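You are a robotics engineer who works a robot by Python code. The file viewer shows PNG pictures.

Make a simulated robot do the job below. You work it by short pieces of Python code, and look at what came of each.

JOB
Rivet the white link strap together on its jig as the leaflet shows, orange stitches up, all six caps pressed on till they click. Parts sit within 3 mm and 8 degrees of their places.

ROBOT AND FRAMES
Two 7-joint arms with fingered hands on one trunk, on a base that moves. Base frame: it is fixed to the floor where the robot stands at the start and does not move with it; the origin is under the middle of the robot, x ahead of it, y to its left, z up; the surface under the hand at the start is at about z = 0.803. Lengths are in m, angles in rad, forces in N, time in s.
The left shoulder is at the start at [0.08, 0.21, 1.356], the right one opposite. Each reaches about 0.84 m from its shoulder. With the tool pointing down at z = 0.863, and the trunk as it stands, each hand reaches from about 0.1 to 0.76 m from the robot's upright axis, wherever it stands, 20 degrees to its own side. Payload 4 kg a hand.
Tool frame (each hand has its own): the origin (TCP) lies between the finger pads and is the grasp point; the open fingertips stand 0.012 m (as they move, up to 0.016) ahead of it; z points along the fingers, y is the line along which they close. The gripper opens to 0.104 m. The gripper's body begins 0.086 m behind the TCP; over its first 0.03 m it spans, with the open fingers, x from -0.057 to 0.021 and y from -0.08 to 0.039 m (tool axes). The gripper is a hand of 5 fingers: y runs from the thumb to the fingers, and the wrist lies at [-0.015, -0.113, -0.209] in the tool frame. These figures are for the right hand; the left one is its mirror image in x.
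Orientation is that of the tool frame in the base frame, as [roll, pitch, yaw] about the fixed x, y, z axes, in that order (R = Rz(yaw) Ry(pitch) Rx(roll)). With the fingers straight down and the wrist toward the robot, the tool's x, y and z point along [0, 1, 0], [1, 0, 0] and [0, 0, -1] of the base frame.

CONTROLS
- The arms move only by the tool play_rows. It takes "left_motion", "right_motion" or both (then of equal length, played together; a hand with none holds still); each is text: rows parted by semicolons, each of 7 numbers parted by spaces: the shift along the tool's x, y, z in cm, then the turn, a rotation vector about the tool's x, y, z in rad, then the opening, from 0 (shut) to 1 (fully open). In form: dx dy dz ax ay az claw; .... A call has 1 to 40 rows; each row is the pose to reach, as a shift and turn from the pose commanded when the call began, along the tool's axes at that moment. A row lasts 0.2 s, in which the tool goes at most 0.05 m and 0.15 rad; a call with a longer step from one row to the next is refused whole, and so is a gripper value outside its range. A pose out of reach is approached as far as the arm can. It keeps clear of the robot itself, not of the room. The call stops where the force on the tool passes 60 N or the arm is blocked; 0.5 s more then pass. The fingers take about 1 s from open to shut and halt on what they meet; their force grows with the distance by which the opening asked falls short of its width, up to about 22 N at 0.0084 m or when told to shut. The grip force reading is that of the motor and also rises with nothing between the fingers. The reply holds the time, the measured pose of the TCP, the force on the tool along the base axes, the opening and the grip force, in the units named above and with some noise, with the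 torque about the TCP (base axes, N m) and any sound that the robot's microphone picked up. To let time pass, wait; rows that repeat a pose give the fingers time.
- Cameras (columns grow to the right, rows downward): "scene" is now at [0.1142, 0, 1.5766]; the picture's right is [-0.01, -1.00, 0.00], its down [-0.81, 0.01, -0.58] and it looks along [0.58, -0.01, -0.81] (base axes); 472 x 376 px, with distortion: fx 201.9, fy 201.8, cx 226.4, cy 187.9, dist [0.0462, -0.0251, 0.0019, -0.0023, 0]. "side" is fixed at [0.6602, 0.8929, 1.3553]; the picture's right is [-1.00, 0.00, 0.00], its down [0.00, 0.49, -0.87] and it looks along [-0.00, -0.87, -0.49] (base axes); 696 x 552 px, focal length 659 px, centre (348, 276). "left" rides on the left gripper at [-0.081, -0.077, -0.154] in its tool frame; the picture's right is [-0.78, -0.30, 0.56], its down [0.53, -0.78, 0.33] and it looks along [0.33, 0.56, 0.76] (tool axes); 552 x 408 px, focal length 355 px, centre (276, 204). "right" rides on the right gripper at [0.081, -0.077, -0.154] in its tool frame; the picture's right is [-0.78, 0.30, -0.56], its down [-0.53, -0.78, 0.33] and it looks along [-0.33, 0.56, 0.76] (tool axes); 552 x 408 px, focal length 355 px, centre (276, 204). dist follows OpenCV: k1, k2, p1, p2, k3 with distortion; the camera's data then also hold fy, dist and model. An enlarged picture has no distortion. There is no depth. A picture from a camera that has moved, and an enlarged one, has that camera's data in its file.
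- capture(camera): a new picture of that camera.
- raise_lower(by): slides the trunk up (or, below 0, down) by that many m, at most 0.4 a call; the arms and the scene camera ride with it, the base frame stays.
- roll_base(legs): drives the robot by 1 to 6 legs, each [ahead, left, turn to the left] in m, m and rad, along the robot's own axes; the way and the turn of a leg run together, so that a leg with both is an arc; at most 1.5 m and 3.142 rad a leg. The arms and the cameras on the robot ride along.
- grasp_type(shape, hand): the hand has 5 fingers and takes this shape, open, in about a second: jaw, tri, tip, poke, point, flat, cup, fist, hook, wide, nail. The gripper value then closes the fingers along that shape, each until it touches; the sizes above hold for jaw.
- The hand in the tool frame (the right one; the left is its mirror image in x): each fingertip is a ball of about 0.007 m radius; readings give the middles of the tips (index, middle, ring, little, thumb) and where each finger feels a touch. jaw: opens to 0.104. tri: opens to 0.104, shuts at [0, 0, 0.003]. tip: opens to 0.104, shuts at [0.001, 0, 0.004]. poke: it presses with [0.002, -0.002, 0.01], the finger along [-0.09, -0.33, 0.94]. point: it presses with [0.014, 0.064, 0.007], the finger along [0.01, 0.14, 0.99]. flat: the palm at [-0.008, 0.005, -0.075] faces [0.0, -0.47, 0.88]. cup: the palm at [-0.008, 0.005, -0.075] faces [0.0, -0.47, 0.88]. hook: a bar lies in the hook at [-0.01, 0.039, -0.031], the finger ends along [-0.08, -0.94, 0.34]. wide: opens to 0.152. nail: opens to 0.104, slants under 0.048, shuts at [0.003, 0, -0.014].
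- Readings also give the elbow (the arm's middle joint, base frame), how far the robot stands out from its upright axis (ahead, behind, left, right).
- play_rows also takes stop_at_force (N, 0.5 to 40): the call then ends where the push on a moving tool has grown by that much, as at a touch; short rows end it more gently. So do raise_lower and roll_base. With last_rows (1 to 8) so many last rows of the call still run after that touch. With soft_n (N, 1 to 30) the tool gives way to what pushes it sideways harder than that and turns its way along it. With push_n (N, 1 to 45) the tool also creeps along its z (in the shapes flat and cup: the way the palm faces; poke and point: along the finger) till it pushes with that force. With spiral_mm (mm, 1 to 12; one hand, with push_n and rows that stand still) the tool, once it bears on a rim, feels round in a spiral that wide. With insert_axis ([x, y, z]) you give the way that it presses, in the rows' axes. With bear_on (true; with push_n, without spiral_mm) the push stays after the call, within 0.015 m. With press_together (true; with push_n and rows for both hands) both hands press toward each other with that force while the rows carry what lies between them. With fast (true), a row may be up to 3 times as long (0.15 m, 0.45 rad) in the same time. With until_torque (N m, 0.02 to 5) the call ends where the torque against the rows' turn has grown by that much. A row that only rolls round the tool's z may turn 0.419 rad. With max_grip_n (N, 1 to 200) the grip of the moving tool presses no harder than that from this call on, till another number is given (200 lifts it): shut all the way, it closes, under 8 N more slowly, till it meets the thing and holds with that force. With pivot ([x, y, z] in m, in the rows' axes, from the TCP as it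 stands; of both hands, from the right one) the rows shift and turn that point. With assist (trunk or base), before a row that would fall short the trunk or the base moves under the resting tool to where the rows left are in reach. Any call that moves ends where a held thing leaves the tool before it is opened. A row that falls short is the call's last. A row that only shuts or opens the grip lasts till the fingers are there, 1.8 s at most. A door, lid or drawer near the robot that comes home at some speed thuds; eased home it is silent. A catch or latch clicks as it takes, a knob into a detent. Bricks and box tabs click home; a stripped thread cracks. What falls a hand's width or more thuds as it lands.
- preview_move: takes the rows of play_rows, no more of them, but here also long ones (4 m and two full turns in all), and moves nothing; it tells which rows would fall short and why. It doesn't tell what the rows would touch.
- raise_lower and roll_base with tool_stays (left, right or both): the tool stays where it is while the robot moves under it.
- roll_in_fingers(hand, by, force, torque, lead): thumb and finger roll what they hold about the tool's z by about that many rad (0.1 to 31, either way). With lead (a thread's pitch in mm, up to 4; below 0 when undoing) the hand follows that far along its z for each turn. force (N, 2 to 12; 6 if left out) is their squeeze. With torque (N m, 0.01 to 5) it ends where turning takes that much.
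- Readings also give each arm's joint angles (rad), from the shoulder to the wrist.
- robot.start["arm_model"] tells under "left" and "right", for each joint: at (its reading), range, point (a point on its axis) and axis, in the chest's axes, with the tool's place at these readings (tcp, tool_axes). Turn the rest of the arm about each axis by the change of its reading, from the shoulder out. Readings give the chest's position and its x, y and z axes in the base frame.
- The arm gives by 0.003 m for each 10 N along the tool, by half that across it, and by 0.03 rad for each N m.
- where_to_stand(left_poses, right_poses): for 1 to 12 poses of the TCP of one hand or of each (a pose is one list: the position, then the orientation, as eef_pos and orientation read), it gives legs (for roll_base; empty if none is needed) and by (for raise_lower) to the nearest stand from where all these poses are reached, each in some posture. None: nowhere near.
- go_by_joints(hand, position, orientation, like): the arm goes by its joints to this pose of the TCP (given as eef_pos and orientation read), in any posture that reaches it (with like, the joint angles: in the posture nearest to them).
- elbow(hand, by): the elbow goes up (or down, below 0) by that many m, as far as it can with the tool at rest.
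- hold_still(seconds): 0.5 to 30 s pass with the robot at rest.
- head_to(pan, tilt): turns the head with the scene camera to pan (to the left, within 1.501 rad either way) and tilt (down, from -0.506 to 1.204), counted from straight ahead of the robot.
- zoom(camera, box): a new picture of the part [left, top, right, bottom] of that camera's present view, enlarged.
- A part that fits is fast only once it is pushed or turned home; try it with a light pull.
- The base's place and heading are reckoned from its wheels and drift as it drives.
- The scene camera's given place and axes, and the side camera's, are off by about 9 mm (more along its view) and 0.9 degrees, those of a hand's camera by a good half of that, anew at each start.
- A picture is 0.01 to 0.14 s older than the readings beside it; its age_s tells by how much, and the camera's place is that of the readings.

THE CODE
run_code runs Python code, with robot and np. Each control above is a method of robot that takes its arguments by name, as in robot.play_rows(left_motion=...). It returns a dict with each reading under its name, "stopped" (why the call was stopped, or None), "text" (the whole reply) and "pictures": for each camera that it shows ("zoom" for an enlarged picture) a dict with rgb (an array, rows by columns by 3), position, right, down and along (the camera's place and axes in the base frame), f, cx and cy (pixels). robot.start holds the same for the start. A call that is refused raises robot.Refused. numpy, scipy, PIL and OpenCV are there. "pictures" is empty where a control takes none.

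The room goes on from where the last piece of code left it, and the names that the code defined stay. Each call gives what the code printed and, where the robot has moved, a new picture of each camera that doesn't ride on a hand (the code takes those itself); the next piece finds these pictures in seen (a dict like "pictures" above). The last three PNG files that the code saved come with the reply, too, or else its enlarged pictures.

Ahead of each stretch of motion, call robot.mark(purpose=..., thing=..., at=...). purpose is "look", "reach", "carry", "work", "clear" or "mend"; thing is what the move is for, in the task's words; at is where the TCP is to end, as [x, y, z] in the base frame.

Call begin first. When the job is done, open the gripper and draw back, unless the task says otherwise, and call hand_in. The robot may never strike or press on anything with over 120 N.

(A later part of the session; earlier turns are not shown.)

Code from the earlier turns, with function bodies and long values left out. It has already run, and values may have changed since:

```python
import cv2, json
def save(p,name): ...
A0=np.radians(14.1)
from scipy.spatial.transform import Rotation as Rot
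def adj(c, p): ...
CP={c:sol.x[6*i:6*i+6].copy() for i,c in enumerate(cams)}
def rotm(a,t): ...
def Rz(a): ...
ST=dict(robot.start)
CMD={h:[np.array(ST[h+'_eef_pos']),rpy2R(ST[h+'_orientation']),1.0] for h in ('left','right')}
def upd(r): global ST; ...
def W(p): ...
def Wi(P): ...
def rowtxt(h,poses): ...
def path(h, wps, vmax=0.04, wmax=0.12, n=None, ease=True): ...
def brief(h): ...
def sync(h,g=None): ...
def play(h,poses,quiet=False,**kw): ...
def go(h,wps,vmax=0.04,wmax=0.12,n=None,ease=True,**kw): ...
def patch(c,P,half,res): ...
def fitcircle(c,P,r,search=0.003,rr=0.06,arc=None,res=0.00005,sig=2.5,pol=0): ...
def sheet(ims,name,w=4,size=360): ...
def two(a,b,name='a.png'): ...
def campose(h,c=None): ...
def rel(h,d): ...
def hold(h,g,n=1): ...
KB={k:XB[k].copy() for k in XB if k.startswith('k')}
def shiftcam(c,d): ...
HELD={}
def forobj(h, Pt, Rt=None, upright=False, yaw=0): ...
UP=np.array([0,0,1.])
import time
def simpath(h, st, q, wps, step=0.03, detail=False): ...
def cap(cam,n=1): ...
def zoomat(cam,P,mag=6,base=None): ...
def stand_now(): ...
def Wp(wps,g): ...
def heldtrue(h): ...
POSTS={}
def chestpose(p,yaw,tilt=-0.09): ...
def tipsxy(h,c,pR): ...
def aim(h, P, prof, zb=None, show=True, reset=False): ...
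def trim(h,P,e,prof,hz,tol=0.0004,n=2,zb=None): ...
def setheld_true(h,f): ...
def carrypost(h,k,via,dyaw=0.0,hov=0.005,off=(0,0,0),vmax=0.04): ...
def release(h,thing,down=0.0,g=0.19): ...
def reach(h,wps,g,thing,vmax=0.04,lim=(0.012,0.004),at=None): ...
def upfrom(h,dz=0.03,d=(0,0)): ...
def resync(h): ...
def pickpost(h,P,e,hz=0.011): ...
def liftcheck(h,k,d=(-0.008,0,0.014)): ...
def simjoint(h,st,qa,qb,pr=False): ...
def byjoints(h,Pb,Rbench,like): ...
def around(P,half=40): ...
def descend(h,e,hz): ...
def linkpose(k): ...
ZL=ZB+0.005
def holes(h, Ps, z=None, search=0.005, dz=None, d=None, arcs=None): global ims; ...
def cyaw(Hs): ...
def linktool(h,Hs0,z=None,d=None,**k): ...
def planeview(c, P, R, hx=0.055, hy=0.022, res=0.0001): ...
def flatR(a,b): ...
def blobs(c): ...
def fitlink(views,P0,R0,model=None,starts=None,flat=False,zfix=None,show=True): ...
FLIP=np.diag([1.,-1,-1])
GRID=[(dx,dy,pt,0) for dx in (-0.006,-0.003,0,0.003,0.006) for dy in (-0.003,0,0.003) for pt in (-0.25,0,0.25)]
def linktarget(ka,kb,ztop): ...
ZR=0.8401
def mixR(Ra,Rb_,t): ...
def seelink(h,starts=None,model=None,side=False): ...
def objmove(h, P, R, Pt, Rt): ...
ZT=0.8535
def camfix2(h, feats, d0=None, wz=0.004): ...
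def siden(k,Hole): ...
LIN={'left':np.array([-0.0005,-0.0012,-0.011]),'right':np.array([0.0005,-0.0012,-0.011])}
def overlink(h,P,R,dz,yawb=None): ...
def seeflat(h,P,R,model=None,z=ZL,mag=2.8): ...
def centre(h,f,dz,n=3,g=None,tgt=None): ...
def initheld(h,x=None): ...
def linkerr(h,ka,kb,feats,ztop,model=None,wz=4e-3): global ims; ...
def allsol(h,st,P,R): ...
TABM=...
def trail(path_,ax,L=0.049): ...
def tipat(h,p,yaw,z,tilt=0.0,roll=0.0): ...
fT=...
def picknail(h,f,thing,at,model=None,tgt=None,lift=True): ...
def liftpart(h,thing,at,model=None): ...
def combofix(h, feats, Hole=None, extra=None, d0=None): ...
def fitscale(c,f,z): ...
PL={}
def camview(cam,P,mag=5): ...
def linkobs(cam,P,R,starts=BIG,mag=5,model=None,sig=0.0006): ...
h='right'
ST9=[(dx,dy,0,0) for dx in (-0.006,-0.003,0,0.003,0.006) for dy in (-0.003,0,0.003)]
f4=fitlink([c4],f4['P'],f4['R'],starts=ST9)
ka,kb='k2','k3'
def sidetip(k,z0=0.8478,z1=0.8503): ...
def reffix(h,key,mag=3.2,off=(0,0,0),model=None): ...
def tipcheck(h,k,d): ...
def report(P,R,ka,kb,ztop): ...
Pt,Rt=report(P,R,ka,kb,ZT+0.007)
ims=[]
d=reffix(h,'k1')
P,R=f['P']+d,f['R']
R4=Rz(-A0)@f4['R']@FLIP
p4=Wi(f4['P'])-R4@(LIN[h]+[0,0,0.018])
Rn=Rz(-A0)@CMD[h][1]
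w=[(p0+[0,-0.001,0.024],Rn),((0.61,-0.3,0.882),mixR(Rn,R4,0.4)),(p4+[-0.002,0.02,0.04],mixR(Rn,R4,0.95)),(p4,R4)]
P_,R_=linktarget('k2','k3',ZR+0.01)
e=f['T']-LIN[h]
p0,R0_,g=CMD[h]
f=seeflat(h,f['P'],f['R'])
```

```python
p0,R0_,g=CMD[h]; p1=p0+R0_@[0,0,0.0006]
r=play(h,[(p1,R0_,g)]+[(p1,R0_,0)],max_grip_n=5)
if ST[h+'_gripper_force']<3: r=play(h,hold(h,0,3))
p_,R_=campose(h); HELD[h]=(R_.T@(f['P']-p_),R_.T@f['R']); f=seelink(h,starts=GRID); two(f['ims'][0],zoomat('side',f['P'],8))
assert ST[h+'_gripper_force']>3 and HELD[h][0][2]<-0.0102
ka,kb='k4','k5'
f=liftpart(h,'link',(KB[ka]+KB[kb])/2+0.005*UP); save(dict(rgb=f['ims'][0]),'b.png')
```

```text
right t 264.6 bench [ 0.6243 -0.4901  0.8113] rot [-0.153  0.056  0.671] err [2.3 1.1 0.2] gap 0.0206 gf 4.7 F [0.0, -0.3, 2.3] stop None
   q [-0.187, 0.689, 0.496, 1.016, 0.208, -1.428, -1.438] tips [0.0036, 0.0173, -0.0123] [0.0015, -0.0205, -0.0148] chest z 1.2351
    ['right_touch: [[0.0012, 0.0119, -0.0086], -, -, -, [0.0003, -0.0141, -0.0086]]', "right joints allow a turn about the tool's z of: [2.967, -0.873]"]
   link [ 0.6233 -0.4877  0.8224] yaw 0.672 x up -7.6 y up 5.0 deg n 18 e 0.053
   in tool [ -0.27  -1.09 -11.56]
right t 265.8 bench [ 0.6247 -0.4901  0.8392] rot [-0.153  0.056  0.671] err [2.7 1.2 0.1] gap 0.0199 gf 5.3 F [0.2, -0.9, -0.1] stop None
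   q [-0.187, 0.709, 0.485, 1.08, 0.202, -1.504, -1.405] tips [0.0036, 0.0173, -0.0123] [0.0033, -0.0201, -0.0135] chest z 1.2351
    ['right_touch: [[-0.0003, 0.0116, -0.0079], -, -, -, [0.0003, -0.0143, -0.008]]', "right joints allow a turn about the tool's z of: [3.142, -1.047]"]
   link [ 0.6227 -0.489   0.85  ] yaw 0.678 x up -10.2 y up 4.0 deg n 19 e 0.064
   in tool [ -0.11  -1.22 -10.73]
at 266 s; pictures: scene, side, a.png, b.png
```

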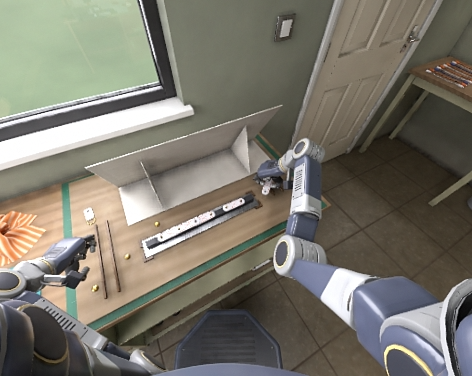

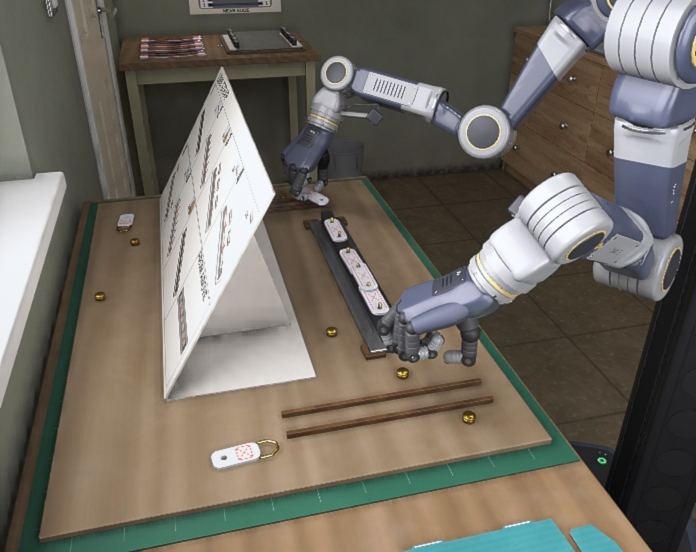

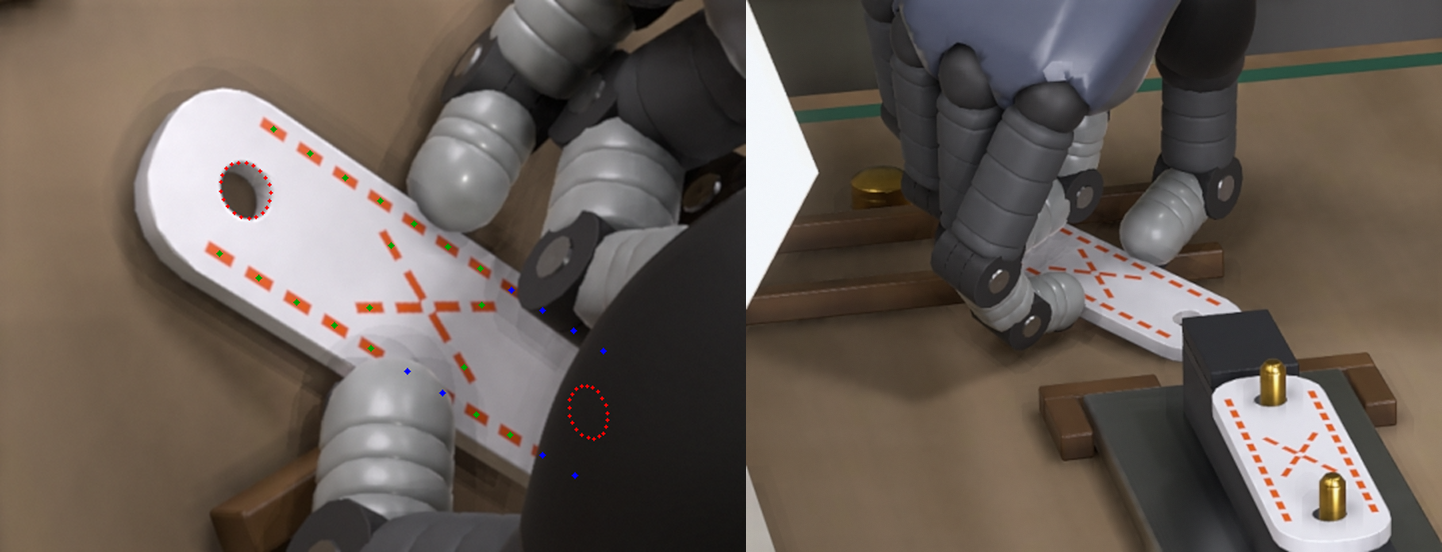

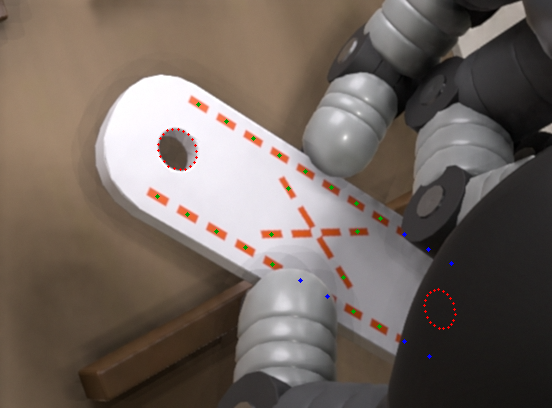

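```python
Pt,Rt=linktarget(ka,kb,ZT+0.005+0.007); pt,Rtt=forobj(h,Pt,Rt@rotm([0,1,0],-0.06)); Rend=Rz(-A0)@Rtt; Rn=Rz(-A0)@CMD[h][1]; p0=Wi(CMD[h][0])
w=[(p0+[-0.004,0.015,0.03],mixR(Rn,Rend,0.2)),((0.607,-0.38,0.88),mixR(Rn,Rend,0.75)),(Wi(pt)+[0,-0.03,0.012],Rend),(Wi(pt),Rend)]
m=simpath(h,stand_now(),np.array(ST[h+'_joint angles']),w)[0]; print(m); assert m['leaf']>0.015 and m['err']<0.002
go(h,Wp(w,0),vmax=0.034); time.sleep(0.4)
def both(h,ka,kb,ref,off=(0,0,0)):
    global ims
    ims=[]; f=seelink(h); d=reffix(h,ref,off=off); P,R=f['P']+d,f['R']; report(P,R,ka,kb,ZT+0.007)
    fs=fitlink([camview('side',P,7)],P,R,starts=ST9); Ps=fs['P']+Rz(A0)@[-0.00015,0,0]; Pt,Rt=report(Ps,fs['R'],ka,kb,ZT+0.007); ims+=[f['ims'][0],fs['ims'][0]]; sheet(ims,'a.png',size=450)
    return (P+Ps)/2,R,Pt,Rt
P,R,Pt,Rt=both(h,ka,kb,'k3')
```

```text
{'leaf': 0.128, 'sill': 0.376, 'wall': 0.397, 'guss': 0.063, 'jm': 0.453, 'err': 0.0, 'table': 0.135}
right t 269.0 bench [ 0.6074 -0.2701  0.8546] rot [0.114 0.037 0.018] err [-0.9 -0.8 -0.2] gap 0.0198 gf 4.3 F [-0.1, 0.7, 0.4] stop None
   q [-0.883, 0.375, 0.576, 1.59, 0.012, -1.321, -0.173] tips [0.0036, 0.0173, -0.0123] [0.0033, -0.0201, -0.0135] chest z 1.2357
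    ['right_touch: [[0.0001, 0.0114, -0.0086], -, -, -, [0.0004, -0.014, -0.0077]]', "right joints allow a turn about the tool's z of: [2.793, -2.443]"]
   link [ 0.608  -0.2715  0.865 ] yaw 0.011 x up 0.2 y up -0.0 deg n 19 e 0.065
   in tool [ -0.    -1.2  -10.47]
   link [ 0.6105 -0.2115  0.8448] yaw 0.028 x up 0.1 y up -0.2 deg n 17 e 0.058
   ref shift [-3.77  0.86  0.29] turn [ 0.08 -0.2  -0.35]
   link - target [-3.4   0.18  4.79] turn [ 0.24 -0.03  0.31]
   link [ 0.6059 -0.2682  0.8657] yaw 0.015 x up 0.4 y up 0.1 deg n 23 e 0.034
   link - target [-1.9   2.61  5.19] turn [0.35 0.11 0.54]
at 269 s; pictures: scene, side, a.png
```

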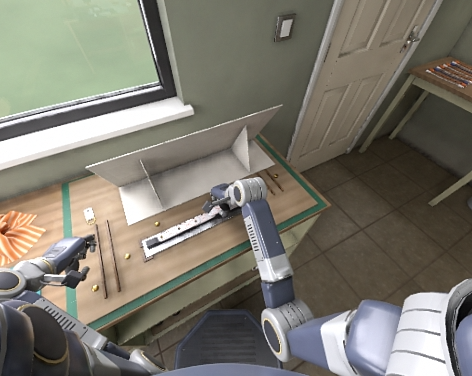

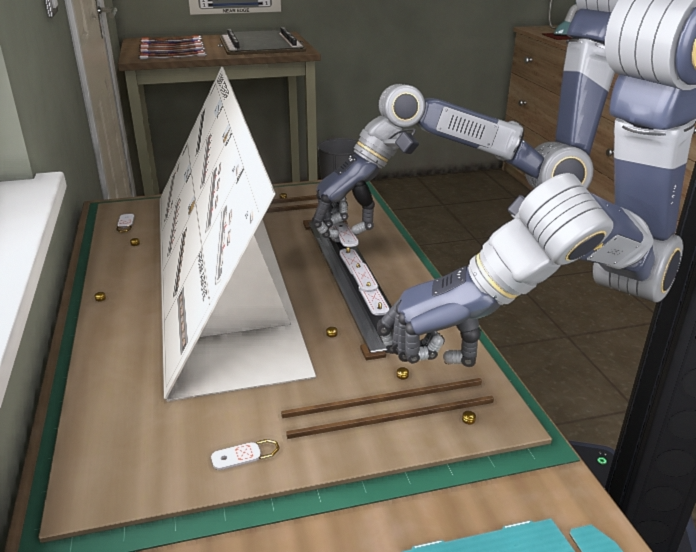

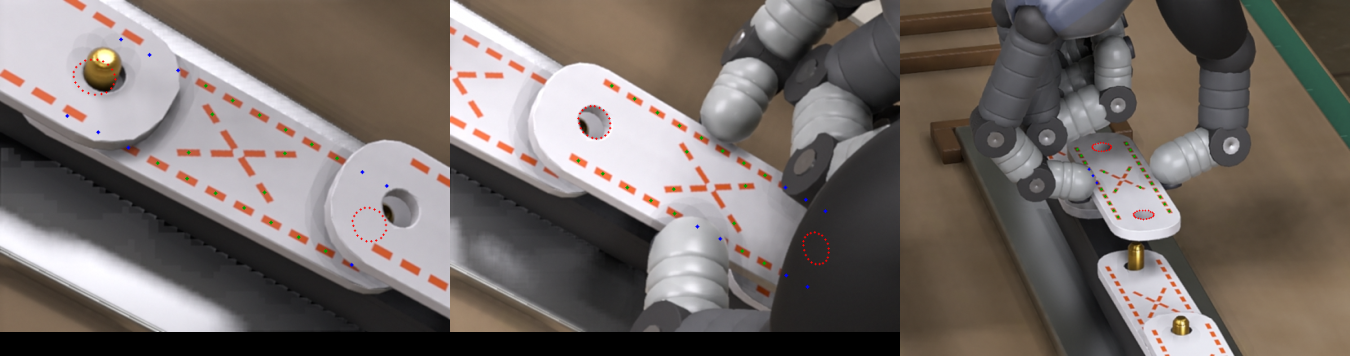

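```python
ims=[]; d=reffix(h,'k3'); 
Pk=np.r_[POSTS['k3'][:2],ZT]; c=shiftcam(adj(zoomat(h,Pk-d,8),CP[h]),d); ft=fitcircle(c,Pk,0.0015,search=0.003,rr=0.1,res=0.000025); print(np.round(Rz(-A0)@(ft['P']-Pk)*1000,2)); ims.append(ft['im']); sheet(ims,'a.png',size=450)
```

```text
link [ 0.6105 -0.2115  0.8448] yaw 0.028 x up 0.1 y up -0.2 deg n 17 e 0.059
   ref shift [-3.76  0.85  0.27] turn [ 0.1  -0.18 -0.33]
[-0.03 -0.87  0.  ]
at 269 s; pictures: a.png
```

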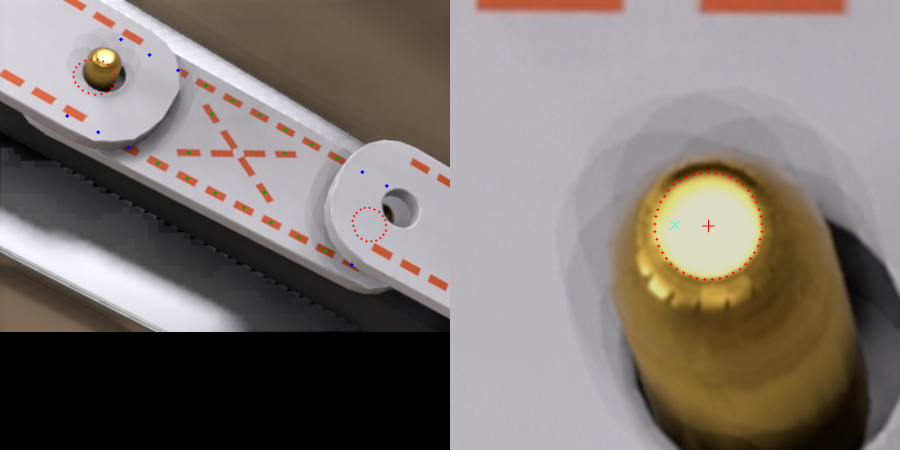

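```python
PL['k3']=(PL['k3'][0]+Rz(A0)@[0.001,0.0011,0],PL['k3'][1]); P=Pt+Rz(A0)@[-0.0022,0.0015,0.005]
p1,R1=objmove(h,P,R,Pt,Rt); go(h,[(p1,R1,0)],n=3); time.sleep(0.35)
P,R,Pt,Rt=both(h,ka,kb,'k3')
```

```text
right t 270.1 bench [ 0.6104 -0.2713  0.8497] rot [0.112 0.034 0.014] err [-0.2 -0.3 -0.1] gap 0.0198 gf 5.7 F [0.0, 0.3, 0.0] stop None
   q [-0.88, 0.375, 0.576, 1.573, 0.009, -1.302, -0.171] tips [0.0036, 0.0173, -0.0123] [0.0033, -0.0201, -0.0135] chest z 1.2357
    ['right_touch: [[-0.0004, 0.0121, -0.0079], -, -, -, [-0.0007, -0.0142, -0.0079]]', "right joints allow a turn about the tool's z of: [2.793, -2.443]"]
   link [ 0.6104 -0.2738  0.8599] yaw 0.007 x up -0.1 y up -0.1 deg n 19 e 0.058
   in tool [  0.04  -1.24 -10.52]
   link [ 0.6102 -0.2119  0.8444] yaw 0.030 x up 0.2 y up -0.1 deg n 18 e 0.063
   ref shift [-2.45  2.31  0.69] turn [ 0.24 -0.08 -0.21]
   link - target [ 0.37 -0.68  0.05] turn [-0.06 -0.12  0.05]
   link [ 0.6086 -0.2692  0.8615] yaw 0.008 x up -0.1 y up -0.1 deg n 24 e 0.042
   link - target [0.86 1.63 1.01] turn [-0.11 -0.13  0.15]
at 270 s; pictures: scene, side, a.png
```

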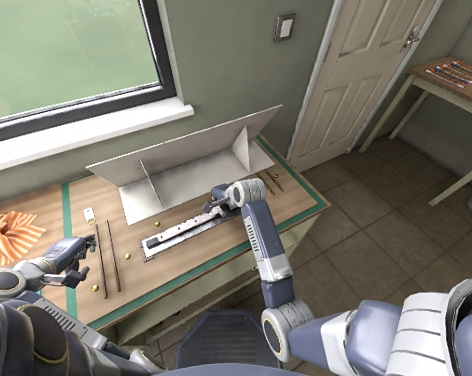

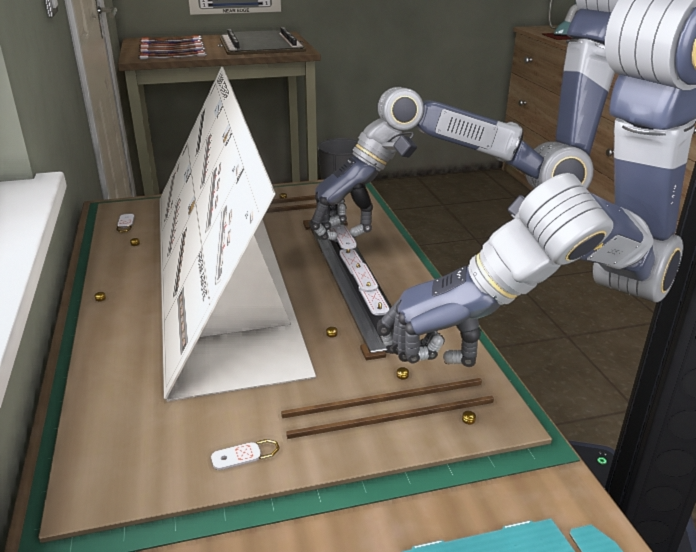

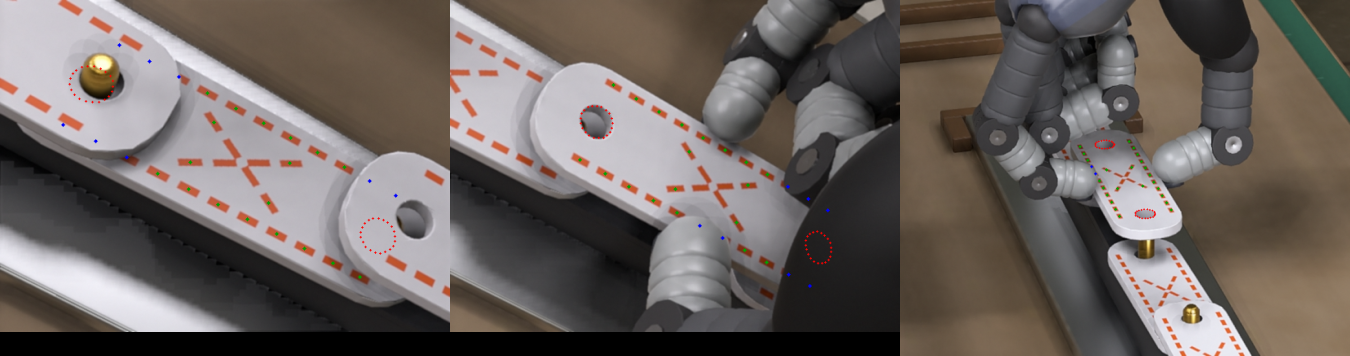

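```python
p0=rel(h,[-0.0003,0.0004,0]); R0_=CMD[h][1]
r=play(h,[(p0-UP*z,R0_,0) for z in (0.0015,0.0035,0.006,0.0085,0.0107)],stop_at_force=2.5); time.sleep(0.3)
ims=[]; f=seelink(h); d=reffix(h,'k3'); P,R=f['P']+d,f['R']; report(P,R,ka,kb,ZR+0.01)
two(zoomat(h,Pt,2.2),zoomat('side',Pt,7))
```

```text
right t 271.7 bench [ 0.6088 -0.2715  0.8426] rot [0.114 0.034 0.014] err [0. 0. 0.] gap 0.0199 gf 4.7 F [0.2, -0.3, 0.2] stop stopped in row 5 (right hand): the force on the tool changed by as much as was asked; the commanded pose now lies on the row's line, as far along as the tool got
   q [-0.881, 0.363, 0.574, 1.564, 0.016, -1.283, -0.169] tips [0.0032, 0.0178, -0.0129] [0.0016, -0.0179, -0.0157] chest z 1.2356
    ['right_touch: [[-0.0001, 0.013, -0.0079], -, -, -, [-0.0008, -0.0129, -0.0089]]', "right joints allow a turn about the tool's z of: [2.793, -2.443]", "stopped in row 5 (right hand): the force on the tool changed by as much as was asked; the commanded pose now lies on the row's line, as far along as the tool got"]
   link [ 0.6096 -0.2726  0.8539] yaw 0.018 x up 6.6 y up 2.2 deg n 19 e 0.055
   in tool [ -0.42  -0.28 -10.72]
   link [ 0.6092 -0.2099  0.8444] yaw 0.025 x up 0.2 y up -0.1 deg n 17 e 0.060
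   ref shift [-1.53  0.29  0.66] turn [ 0.21 -0.13 -0.5 ]
   link - target [ 0.44 -1.47  4.45] turn [6.57 2.3  0.82]
at 272 s; pictures: scene, side, a.png
```

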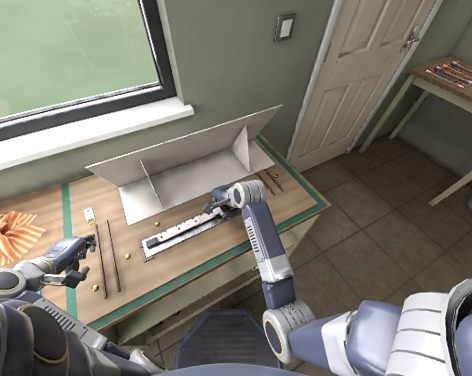

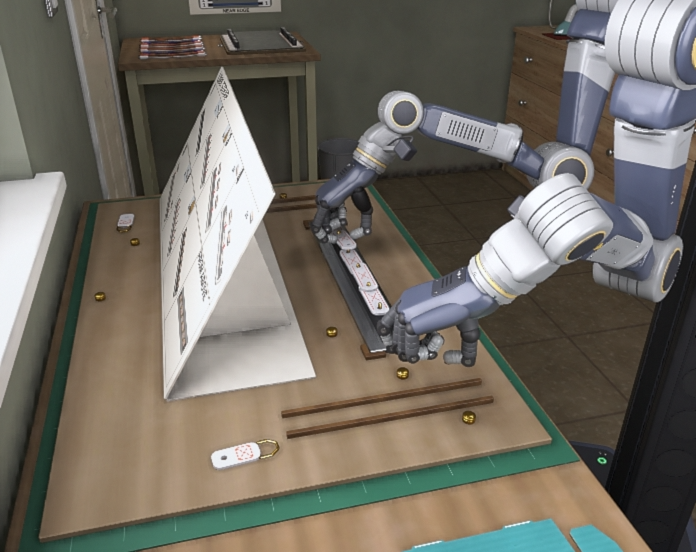

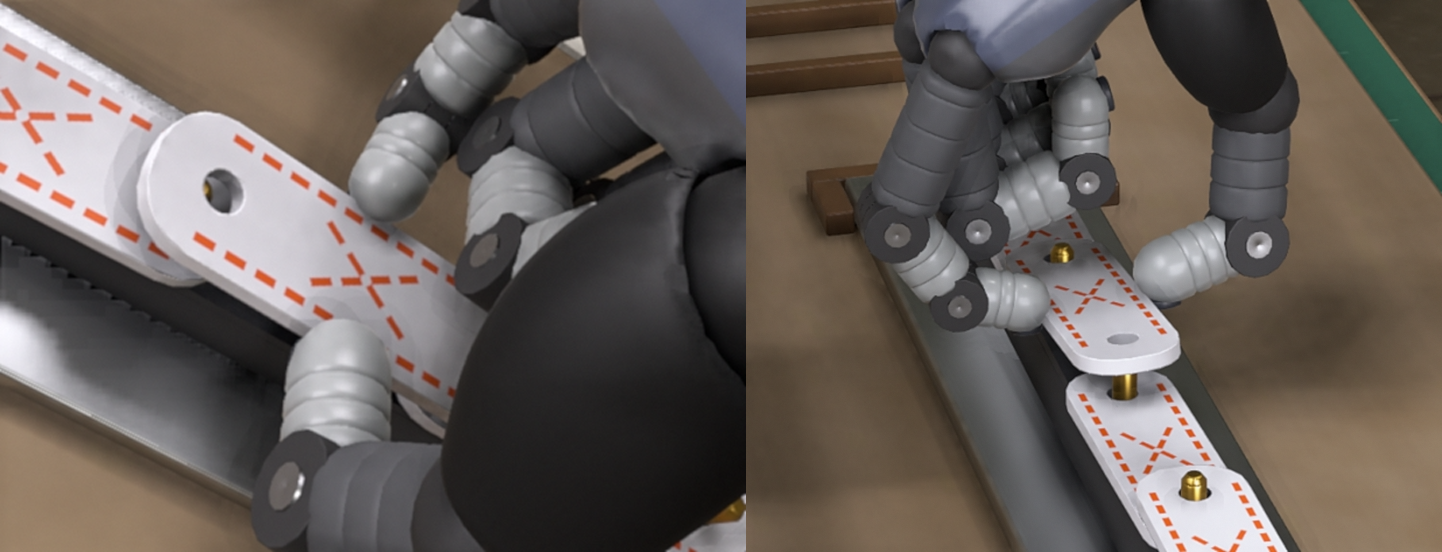

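```python
Hb=P+0.03*R[:,0]-0.0048*R[:,2]; Pk=np.r_[POSTS['k4'][:2],ZT]; print('hole bottom - nominal tip',np.round(Rz(-A0)@(Hb-Pk)*1000,2))
c=shiftcam(adj(zoomat(h,Pk-d,8),CP[h]),d); im,m=patch(c,Pk,0.008,0.000025); im=im.copy(); cv2.circle(im,(m,m),60,(255,0,0),1)
e=Rz(-A0)@(Hb-Pk); cv2.circle(im,(int(m-e[1]/0.000025),int(m-e[0]/0.000025)),146,(0,255,0),1)
ims=[]; print(np.round(np.array(sidetip('k4',0.8465,0.8485))*1000,2))
sheet([im,ims[0],zoomat('side',Pk,12)['rgb']],'a.png',size=470)
```

```text
hole bottom - nominal tip [-0.11 -1.22 -0.27]
[1.800e-01 5.550e+00 8.487e+02]
at 272 s; pictures: a.png
```

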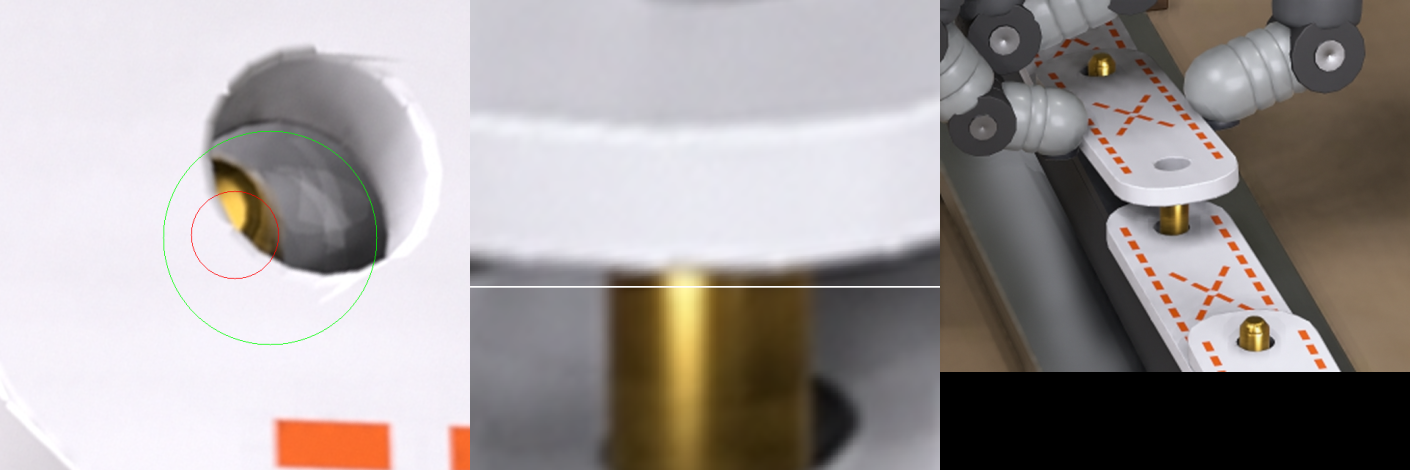

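```python
robot.mark(purpose='mend',thing='link',at=list(rel(h,[0,0.002,-0.004])))
resync(h); p0=CMD[h][0].copy(); R0_=CMD[h][1]; B_=Rz(A0)
r=play(h,[(p0+B_@np.array(x),R0_,0) for x in ([0.0002,0.0012,0.0005],[0.0003,0.0022,0.0],[0.0003,0.0022,-0.002],[0.0002,0.002,-0.0042])],stop_at_force=2.5); time.sleep(0.3)
ims=[]; f=seelink(h); d=reffix(h,'k3'); P,R=f['P']+d,f['R']; report(P,R,ka,kb,ZR+0.01)
two(zoomat(h,Pt,2.2),zoomat('side',Pt,7))
```

```text
right t 272.9 bench [ 0.6083 -0.2675  0.839 ] rot [0.114 0.034 0.014] err [-1.4  1.4  0.3] gap 0.0199 gf 5.6 F [-0.6, 0.5, 0.1] stop None
   q [-0.888, 0.356, 0.572, 1.557, 0.016, -1.269, -0.159] tips [0.0027, 0.0178, -0.0129] [0.0016, -0.0179, -0.0157] chest z 1.2357
    ['right_touch: [[-0.0007, 0.0134, -0.0081], -, -, -, [-0.0011, -0.0128, -0.0085]]', "right joints allow a turn about the tool's z of: [2.618, -2.443]"]
   link [ 0.6091 -0.2693  0.8495] yaw 0.026 x up -1.3 y up 2.8 deg n 19 e 0.056
   in tool [ -0.26  -0.15 -10.33]
   link [ 0.6088 -0.21    0.8446] yaw 0.025 x up -0.8 y up -0.2 deg n 16 e 0.146
   ref shift [-1.06  0.42  0.53] turn [-0.77 -0.19 -0.54]
   link - target [ 0.42  1.97 -0.1 ] turn [-1.3   2.73  1.14]
at 273 s; pictures: scene, side, a.png
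```

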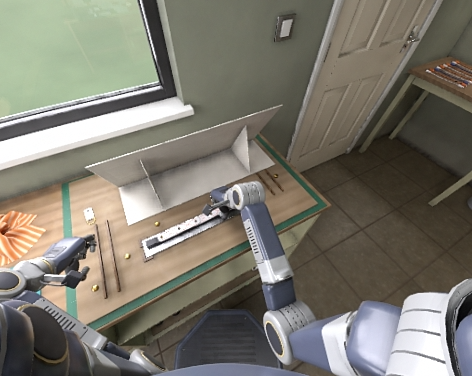

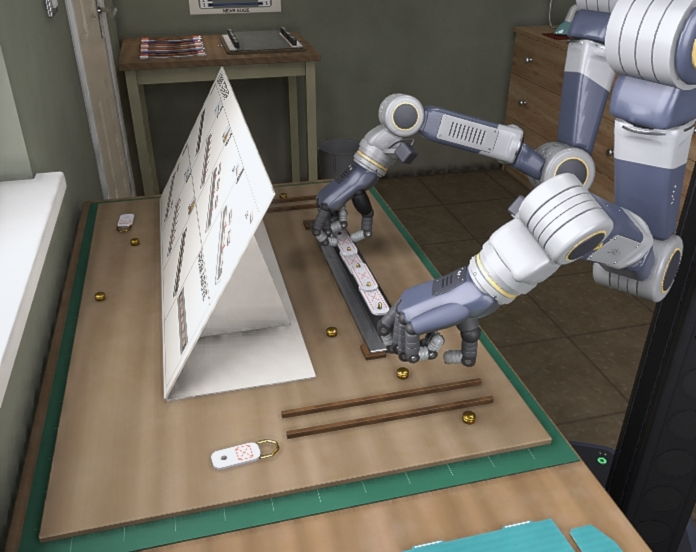

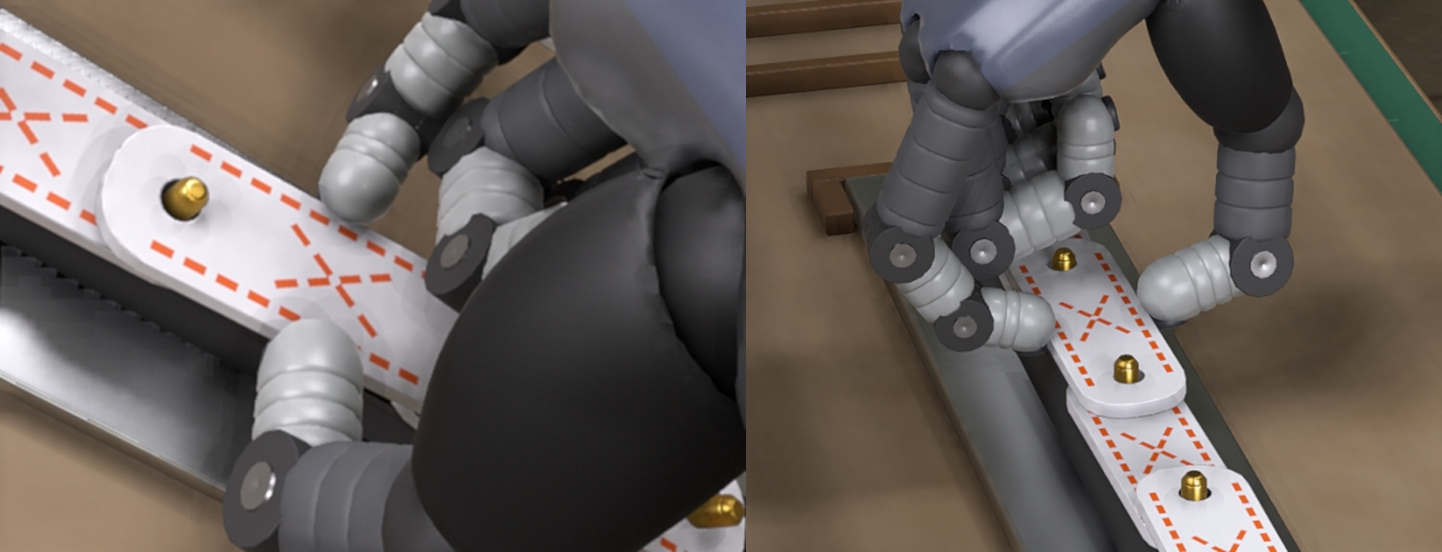

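```python
robot.mark(purpose='clear',thing='link',at=list(rel(h,[0,0,0.03])))
p0=rel(h,[0,-0.0012,-0.0002]); play(h,[(p0,CMD[h][1],0),(p0,CMD[h][1],0.33)],quiet=True); resync(h); resync('left')
def go2(wl,wr,vmax=0.04,**kw):
    n=max(len(path('left',wl,vmax)),len(path('right',wr,vmax))); pl=path('left',wl,n=n); pr=path('right',wr,n=n); assert len(pl)==len(pr)
    r=upd(robot.play_rows(left_motion=rowtxt('left',pl),right_motion=rowtxt('right',pr),**kw))
    for hh,pp in (('left',pl),('right',pr)):
        if r['stopped']: sync(hh,pp[-1][2])
        else: CMD[hh]=[pp[-1][0].copy(),pp[-1][1].copy(),pp[-1][2]]
        brief(hh)
    return r
def tobench(pR): return Wi(pR[0]),Rz(-A0)@pR[1]
p0=Wi(CMD[h][0]); Rn=Rz(-A0)@CMD[h][1]; pk,Rk=tobench(chestpose((0.37,-0.30,0.96),0.35))
wr=[(p0+[0,0,0.026],Rn),((0.53,-0.38,0.91),mixR(Rn,Rk,0.5)),(pk,Rk)]
print(pk,simpath(h,stand_now(),np.array(ST[h+'_joint angles']),wr))
XT=0.027
def overtab(h,f,dz,sign):
    # sign: the ring points along the tool's x times sign
    Rt=Rz(-A0)@f['R']@FLIP
    if sign<0: Rt=Rt@np.diag([-1,-1,1.])
    return Wi(f['P']+XT*f['R'][:,0])-Rt@LIN[h]+[0,0,dz],Rt
cs=camview('side',fT['P']+0.02*fT['R'][:,0],6); fT=fitlink([cs],fT['P'],fT['R'],model=TABM,flat=True,zfix=ZL)
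pT,RTb=overtab('left',fT,0.018,-1); p0=Wi(CMD['left'][0]); Rn=Rz(-A0)@CMD['left'][1]
wl=[((0.72,0.15,0.872),mixR(Rn,RTb,0.45)),(pT+[-0.015,0.003,0.018],mixR(Rn,RTb,0.93)),(pT,RTb)]
print(p0,pT,simpath('left',stand_now(),np.array(ST['left_joint angles']),wl+[(pT-[0,0,0.018],RTb)],detail=True)[0])
```

```text
[ 0.36220174 -0.50874828  0.96      ] ({'leaf': 0.156, 'sill': 0.384, 'wall': 0.424, 'guss': 0.18, 'jm': 0.043, 'err': 0.0, 'table': 0.14}, array([-0.20368576,  0.24704713,  1.01159187,  2.19349126,  0.4993899 ,
       -1.9644361 , -0.89596165]))
   link [0.8506 0.1485 0.8166] yaw 1.674 x up 0.0 y up 0.0 deg n 15 e 0.057
    [0.61  0.129 0.888] q [ 0.77 -0.12  0.3   2.14  0.61 -1.6  -0.86] elbow [0.29 0.05 0.94] {'leaf': 0.172, 'sill': 0.373, 'wall': 0.415, 'guss': 0.223}
    [0.72  0.15  0.872] q [ 0.78  0.39  0.26  1.56  0.58 -1.8  -1.27] elbow [0.43 0.1  0.95] {'leaf': 0.115, 'sill': 0.257, 'wall': 0.298, 'guss': 0.202}
    [0.809 0.148 0.841] q [ 0.81  0.81  0.11  0.81  0.56 -1.75 -1.74] elbow [0.53 0.14 1.02] {'leaf': 0.078, 'sill': 0.175, 'wall': 0.214, 'guss': 0.201}
    [0.824 0.145 0.823] q [ 0.8   0.9   0.09  0.6   0.55 -1.68 -1.84] elbow [0.55 0.15 1.03] {'leaf': 0.071, 'sill': 0.163, 'wall': 0.2, 'guss': 0.202}
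    [0.824 0.145 0.805] q [ 0.8   0.9   0.09  0.53  0.55 -1.63 -1.87] elbow [0.55 0.15 1.03] {'leaf': 0.072, 'sill': 0.164, 'wall': 0.2, 'guss': 0.204}
[0.61189013 0.12896745 0.88504683] [0.82368342 0.14469207 0.8231    ] {'leaf': 0.071, 'sill': 0.163, 'wall': 0.2, 'guss': 0.198, 'jm': 0.194, 'err': 0.0, 'table': 0.046}
at 274 s; pictures: scene, side, 1521_zoom.png
```

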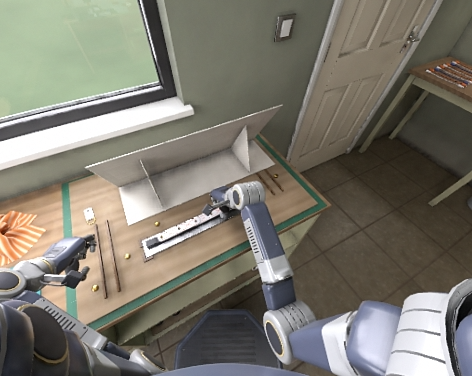

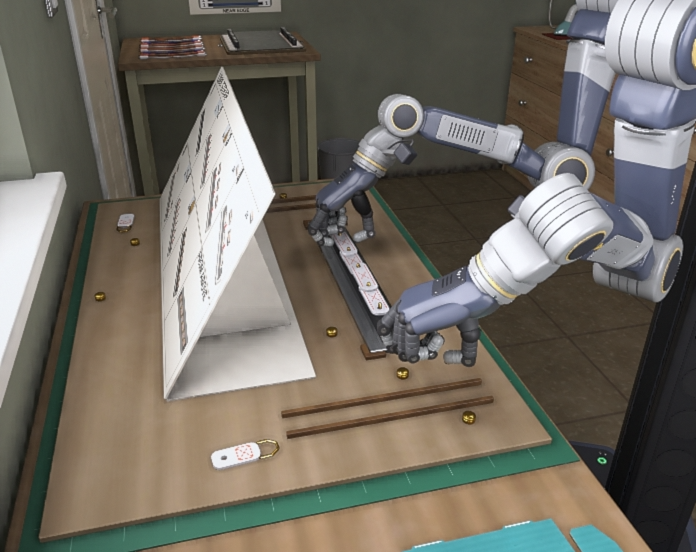

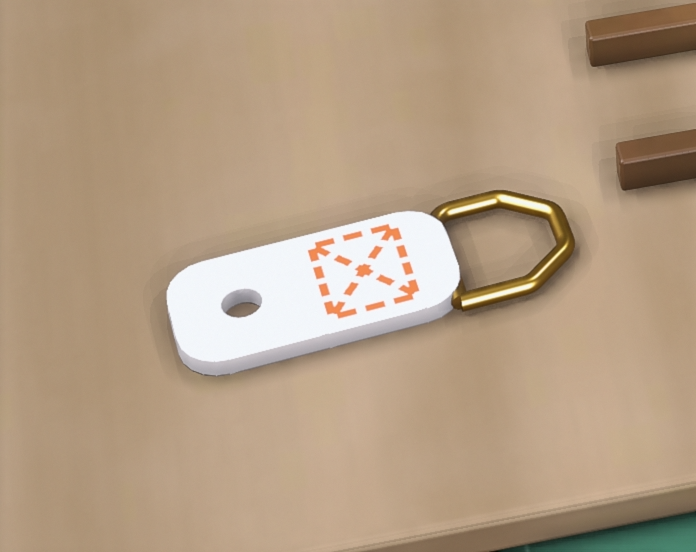

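```python
p0=Wi(CMD['right'][0]); Rn=Rz(-A0)@CMD['right'][1]; pk,Rk=tobench(chestpose((0.39,-0.30,0.955),0.4,-0.2))
wr=[(p0+[0,0,0.026],Rn),((0.53,-0.38,0.91),mixR(Rn,Rk,0.5)),(pk,Rk)]
print(pk,simpath('right',stand_now(),np.array(ST['right_joint angles']),wr)[0])
robot.mark(purpose='reach',thing='D-ring tab',at=list(W(pT-[0,0,0.018])))
go2(Wp(wl,0.35),Wp(wr,0.33)); time.sleep(0.35); h='left'
def seetab(h,f0,mag=3.2):
    c=adj(zoomat(h,f0['P']+0.022*f0['R'][:,0],mag),CP[h]); f=fitlink([c],f0['P'],f0['R'],model=TABM,starts=ST9); p_,R_=campose(h)
    f['T']=R_.T@(f['P']+XT*f['R'][:,0]-p_); x=R_.T@f['R'][:,0]; f['dyaw']=-np.arctan(x[1]/x[0]); print('   in tool',np.round(f['T']*1000,2),'dyaw %.3f'%f['dyaw']); return f
f=seetab(h,fT); two(f['ims'][0],cap('right'))
P_,R_=linktarget('k4','k5',ZR+0.01); c=camview('side',P_,6); g=fitlink([c],P_,R_); PL['k4']=(g['P'],g['R']); save(zoomat('side',P_,5),'b.png')
```

```text
[ 0.38001754 -0.51783658  0.955     ] {'leaf': 0.156, 'sill': 0.384, 'wall': 0.424, 'guss': 0.182, 'jm': 0.147, 'err': 0.0, 'table': 0.14}
left t 278.2 bench [0.8239 0.1433 0.822 ] rot [-0.    -0.    -1.471] err [ 0.6 -1.3 -1.1] gap 0.036 gf 0.0 F [-0.2, 0.4, -0.3] stop None
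   q [0.801, 0.887, 0.086, 0.628, 0.559, -1.688, -1.833] tips [-0.0016, 0.0257, -0.0127] [-0.0021, -0.0259, -0.0149] chest z 1.2338
    ["left joints allow a turn about the tool's z of: [0.349, -3.84]", "right joints allow a turn about the tool's z of: [4.887, -0.175]"]
right t 278.2 bench [ 0.3798 -0.5201  0.9576] rot [-0.01  -0.197 -0.074] err [ 0.3 -2.2  2.6] gap 0.0344 gf 0.1 F [-1.0, 0.1, 0.6] stop None
   q [-0.175, 0.225, 1.03, 2.133, 0.637, -1.88, -0.953] tips [0.002, 0.0245, -0.0137] [0.0015, -0.0256, -0.0153] chest z 1.2338
    ["left joints allow a turn about the tool's z of: [0.349, -3.84]", "right joints allow a turn about the tool's z of: [4.887, -0.175]"]
   link [0.852  0.1489 0.8153] yaw 1.679 x up -1.0 y up -0.3 deg n 13 e 0.074
   in tool [ 3.06 -3.72  5.32] dyaw 0.007
   link [ 0.6081 -0.2748  0.849 ] yaw 0.024 x up 0.1 y up -0.0 deg n 20 e 0.025
at 278 s; pictures: scene, side, a.png, b.png
```

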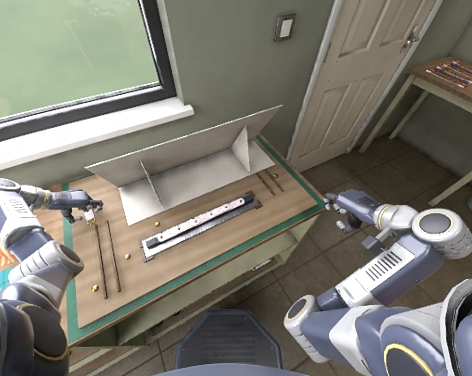

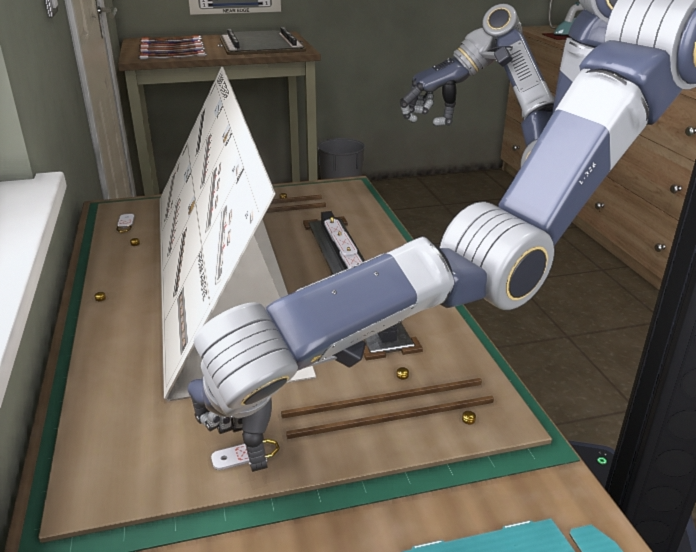

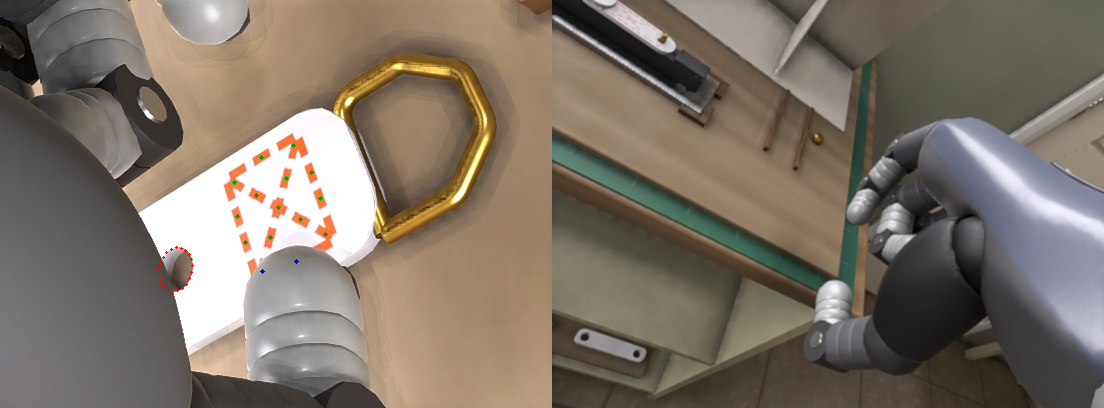

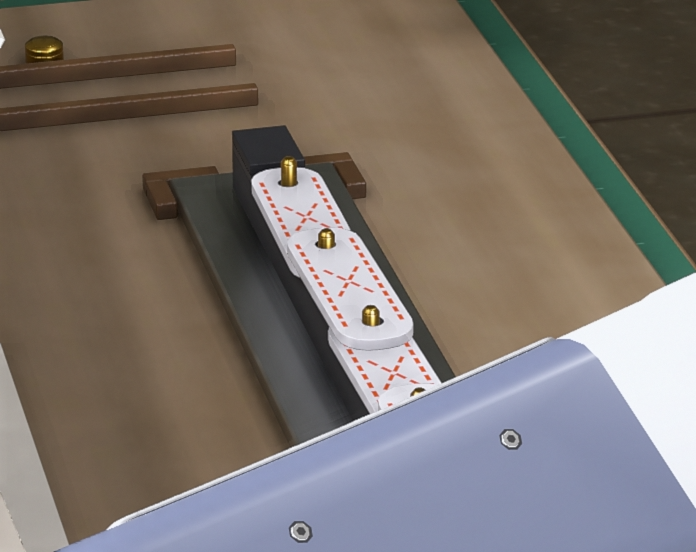

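```python
g=fitlink([c],P_,R_,starts=ST9); PL['k4']=(g['P'],g['R'])
def heldtab(h,starts=None,mag=3.6):
    P0,R0=heldtrue(h); cl=adj(zoomat(h,P0+0.025*R0[:,0],mag),CP[h]); best=None
    for pt_ in (0,-0.15,0.15,-0.3,0.3,-0.45,0.45):
        R1=R0@rotm([0,1,0],pt_); P1=P0+XT*(R0[:,0]-R1[:,0])
        f=fitlink([cl],P1,R1,model=TABM,starts=starts or [(0,0,0,0),(0.0015,0,0,0),(-0.0015,0,0,0),(0,0.0015,0,0),(0,-0.0015,0,0)],show=False)
        if f is not None and (best is None or f['sc']>best['sc']+0.05): best=f
    f=best
    if f is None: save(cl,'c.png'); print('no tab'); return None
    setheld_true(h,f); R=f['R']; print('   tab hole',np.round(Wi(f['P']),4),'yaw %.3f'%np.arctan2(-(Rz(-A0)@R)[0,0],(Rz(-A0)@R)[1,0]),'ring up %.1f y up %.1f'%(np.degrees(np.arcsin(R[2,0])),np.degrees(np.arcsin(R[2,1]))),'n',f['n'],'e %.3f'%f['e'],'pinch in tool',np.round((HELD[h][0]+XT*HELD[h][1][:,0])*1000,2))
    return f
def picktab(h,f):
    tgt=LIN[h]; centre(h,f,f['T'][2]-tgt[2]-0.003,n=4)
    f=seetab(h,f); e=(f['T']-tgt)*[1,1,0]; p0,R0_,g=CMD[h]
    if np.linalg.norm(e)<0.0006: e*=0
    dz=f['T'][2]-tgt[2]
    r=play(h,[(p0+R0_@(e*min(1,t)+[0,0,(dz-0.0003)*min(1,t)]),R0_,g) for t in (0.5,1,1,1)],push_n=3)
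    if r[h+'_wrist_force'][2]<1.2: r=play(h,hold(h,g,3),push_n=3)
    r=play(h,hold(h,0.0,6),push_n=3,max_grip_n=5)
    p_,R_=campose(h); HELD[h]=(R_.T@(f['P']-p_),R_.T@f['R']); return heldtab(h)
f=picktab(h,f); two(f['ims'][0],zoomat('side',f['P'],6))
```

```text
link [ 0.6079 -0.2692  0.8488] yaw 0.024 x up 0.1 y up -0.0 deg n 24 e 0.030
left t 279.3 bench [0.8266 0.145  0.8082] rot [-0.    -0.    -1.471] err [ 1.  -2.5 -1.1] gap 0.036 gf 0.1 F [-1.4, -0.1, 0.1] stop None
   q [0.81, 0.902, 0.084, 0.555, 0.555, -1.644, -1.866] tips [-0.0016, 0.0257, -0.0127] [-0.0021, -0.0259, -0.0149] chest z 1.2338
    ["left joints allow a turn about the tool's z of: [0.349, -3.84]"]
   link [0.8525 0.1504 0.8161] yaw 1.672 x up -0.0 y up -0.1 deg n 15 e 0.046
   in tool [-0.   -1.79 -7.89] dyaw -0.000
left t 280.4 bench [0.8268 0.1461 0.8061] rot [ 0.    -0.003 -1.471] err [0. 0. 0.] gap 0.0372 gf 0.0 F [-1.1, -0.9, 1.7] stop None
   q [0.812, 0.908, 0.084, 0.532, 0.555, -1.63, -1.876] tips [-0.0026, 0.0253, -0.0139] [-0.0021, -0.0259, -0.0149] chest z 1.2339
    ['left_touch: [[-0.0055, 0.0223, -0.0071], -, -, -, -]', "left joints allow a turn about the tool's z of: [0.349, -3.84]"]
left t 282.2 bench [0.8274 0.1458 0.805 ] rot [ 1.000e-03 -2.000e-03 -1.471e+00] err [0. 0. 0.] gap 0.0209 gf 4.6 F [-0.7, -0.5, 3.8] stop None
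   q [0.813, 0.908, 0.082, 0.534, 0.555, -1.632, -1.876] tips [-0.0029, 0.0177, -0.0142] [-0.0022, -0.0189, -0.0143] chest z 1.2339
    ['left_touch: [[-0.0008, 0.0122, -0.009], -, -, -, [-0.0004, -0.0142, -0.0092]]', "left joints allow a turn about the tool's z of: [0.349, -3.84]"]
   tab hole [0.8513 0.1498 0.8167] yaw 1.678 ring up -0.1 y up -0.2 n 13 e 0.045 pinch in tool [ -0.65  -1.19 -11.3 ]
at 282 s; pictures: scene, side, a.png
```

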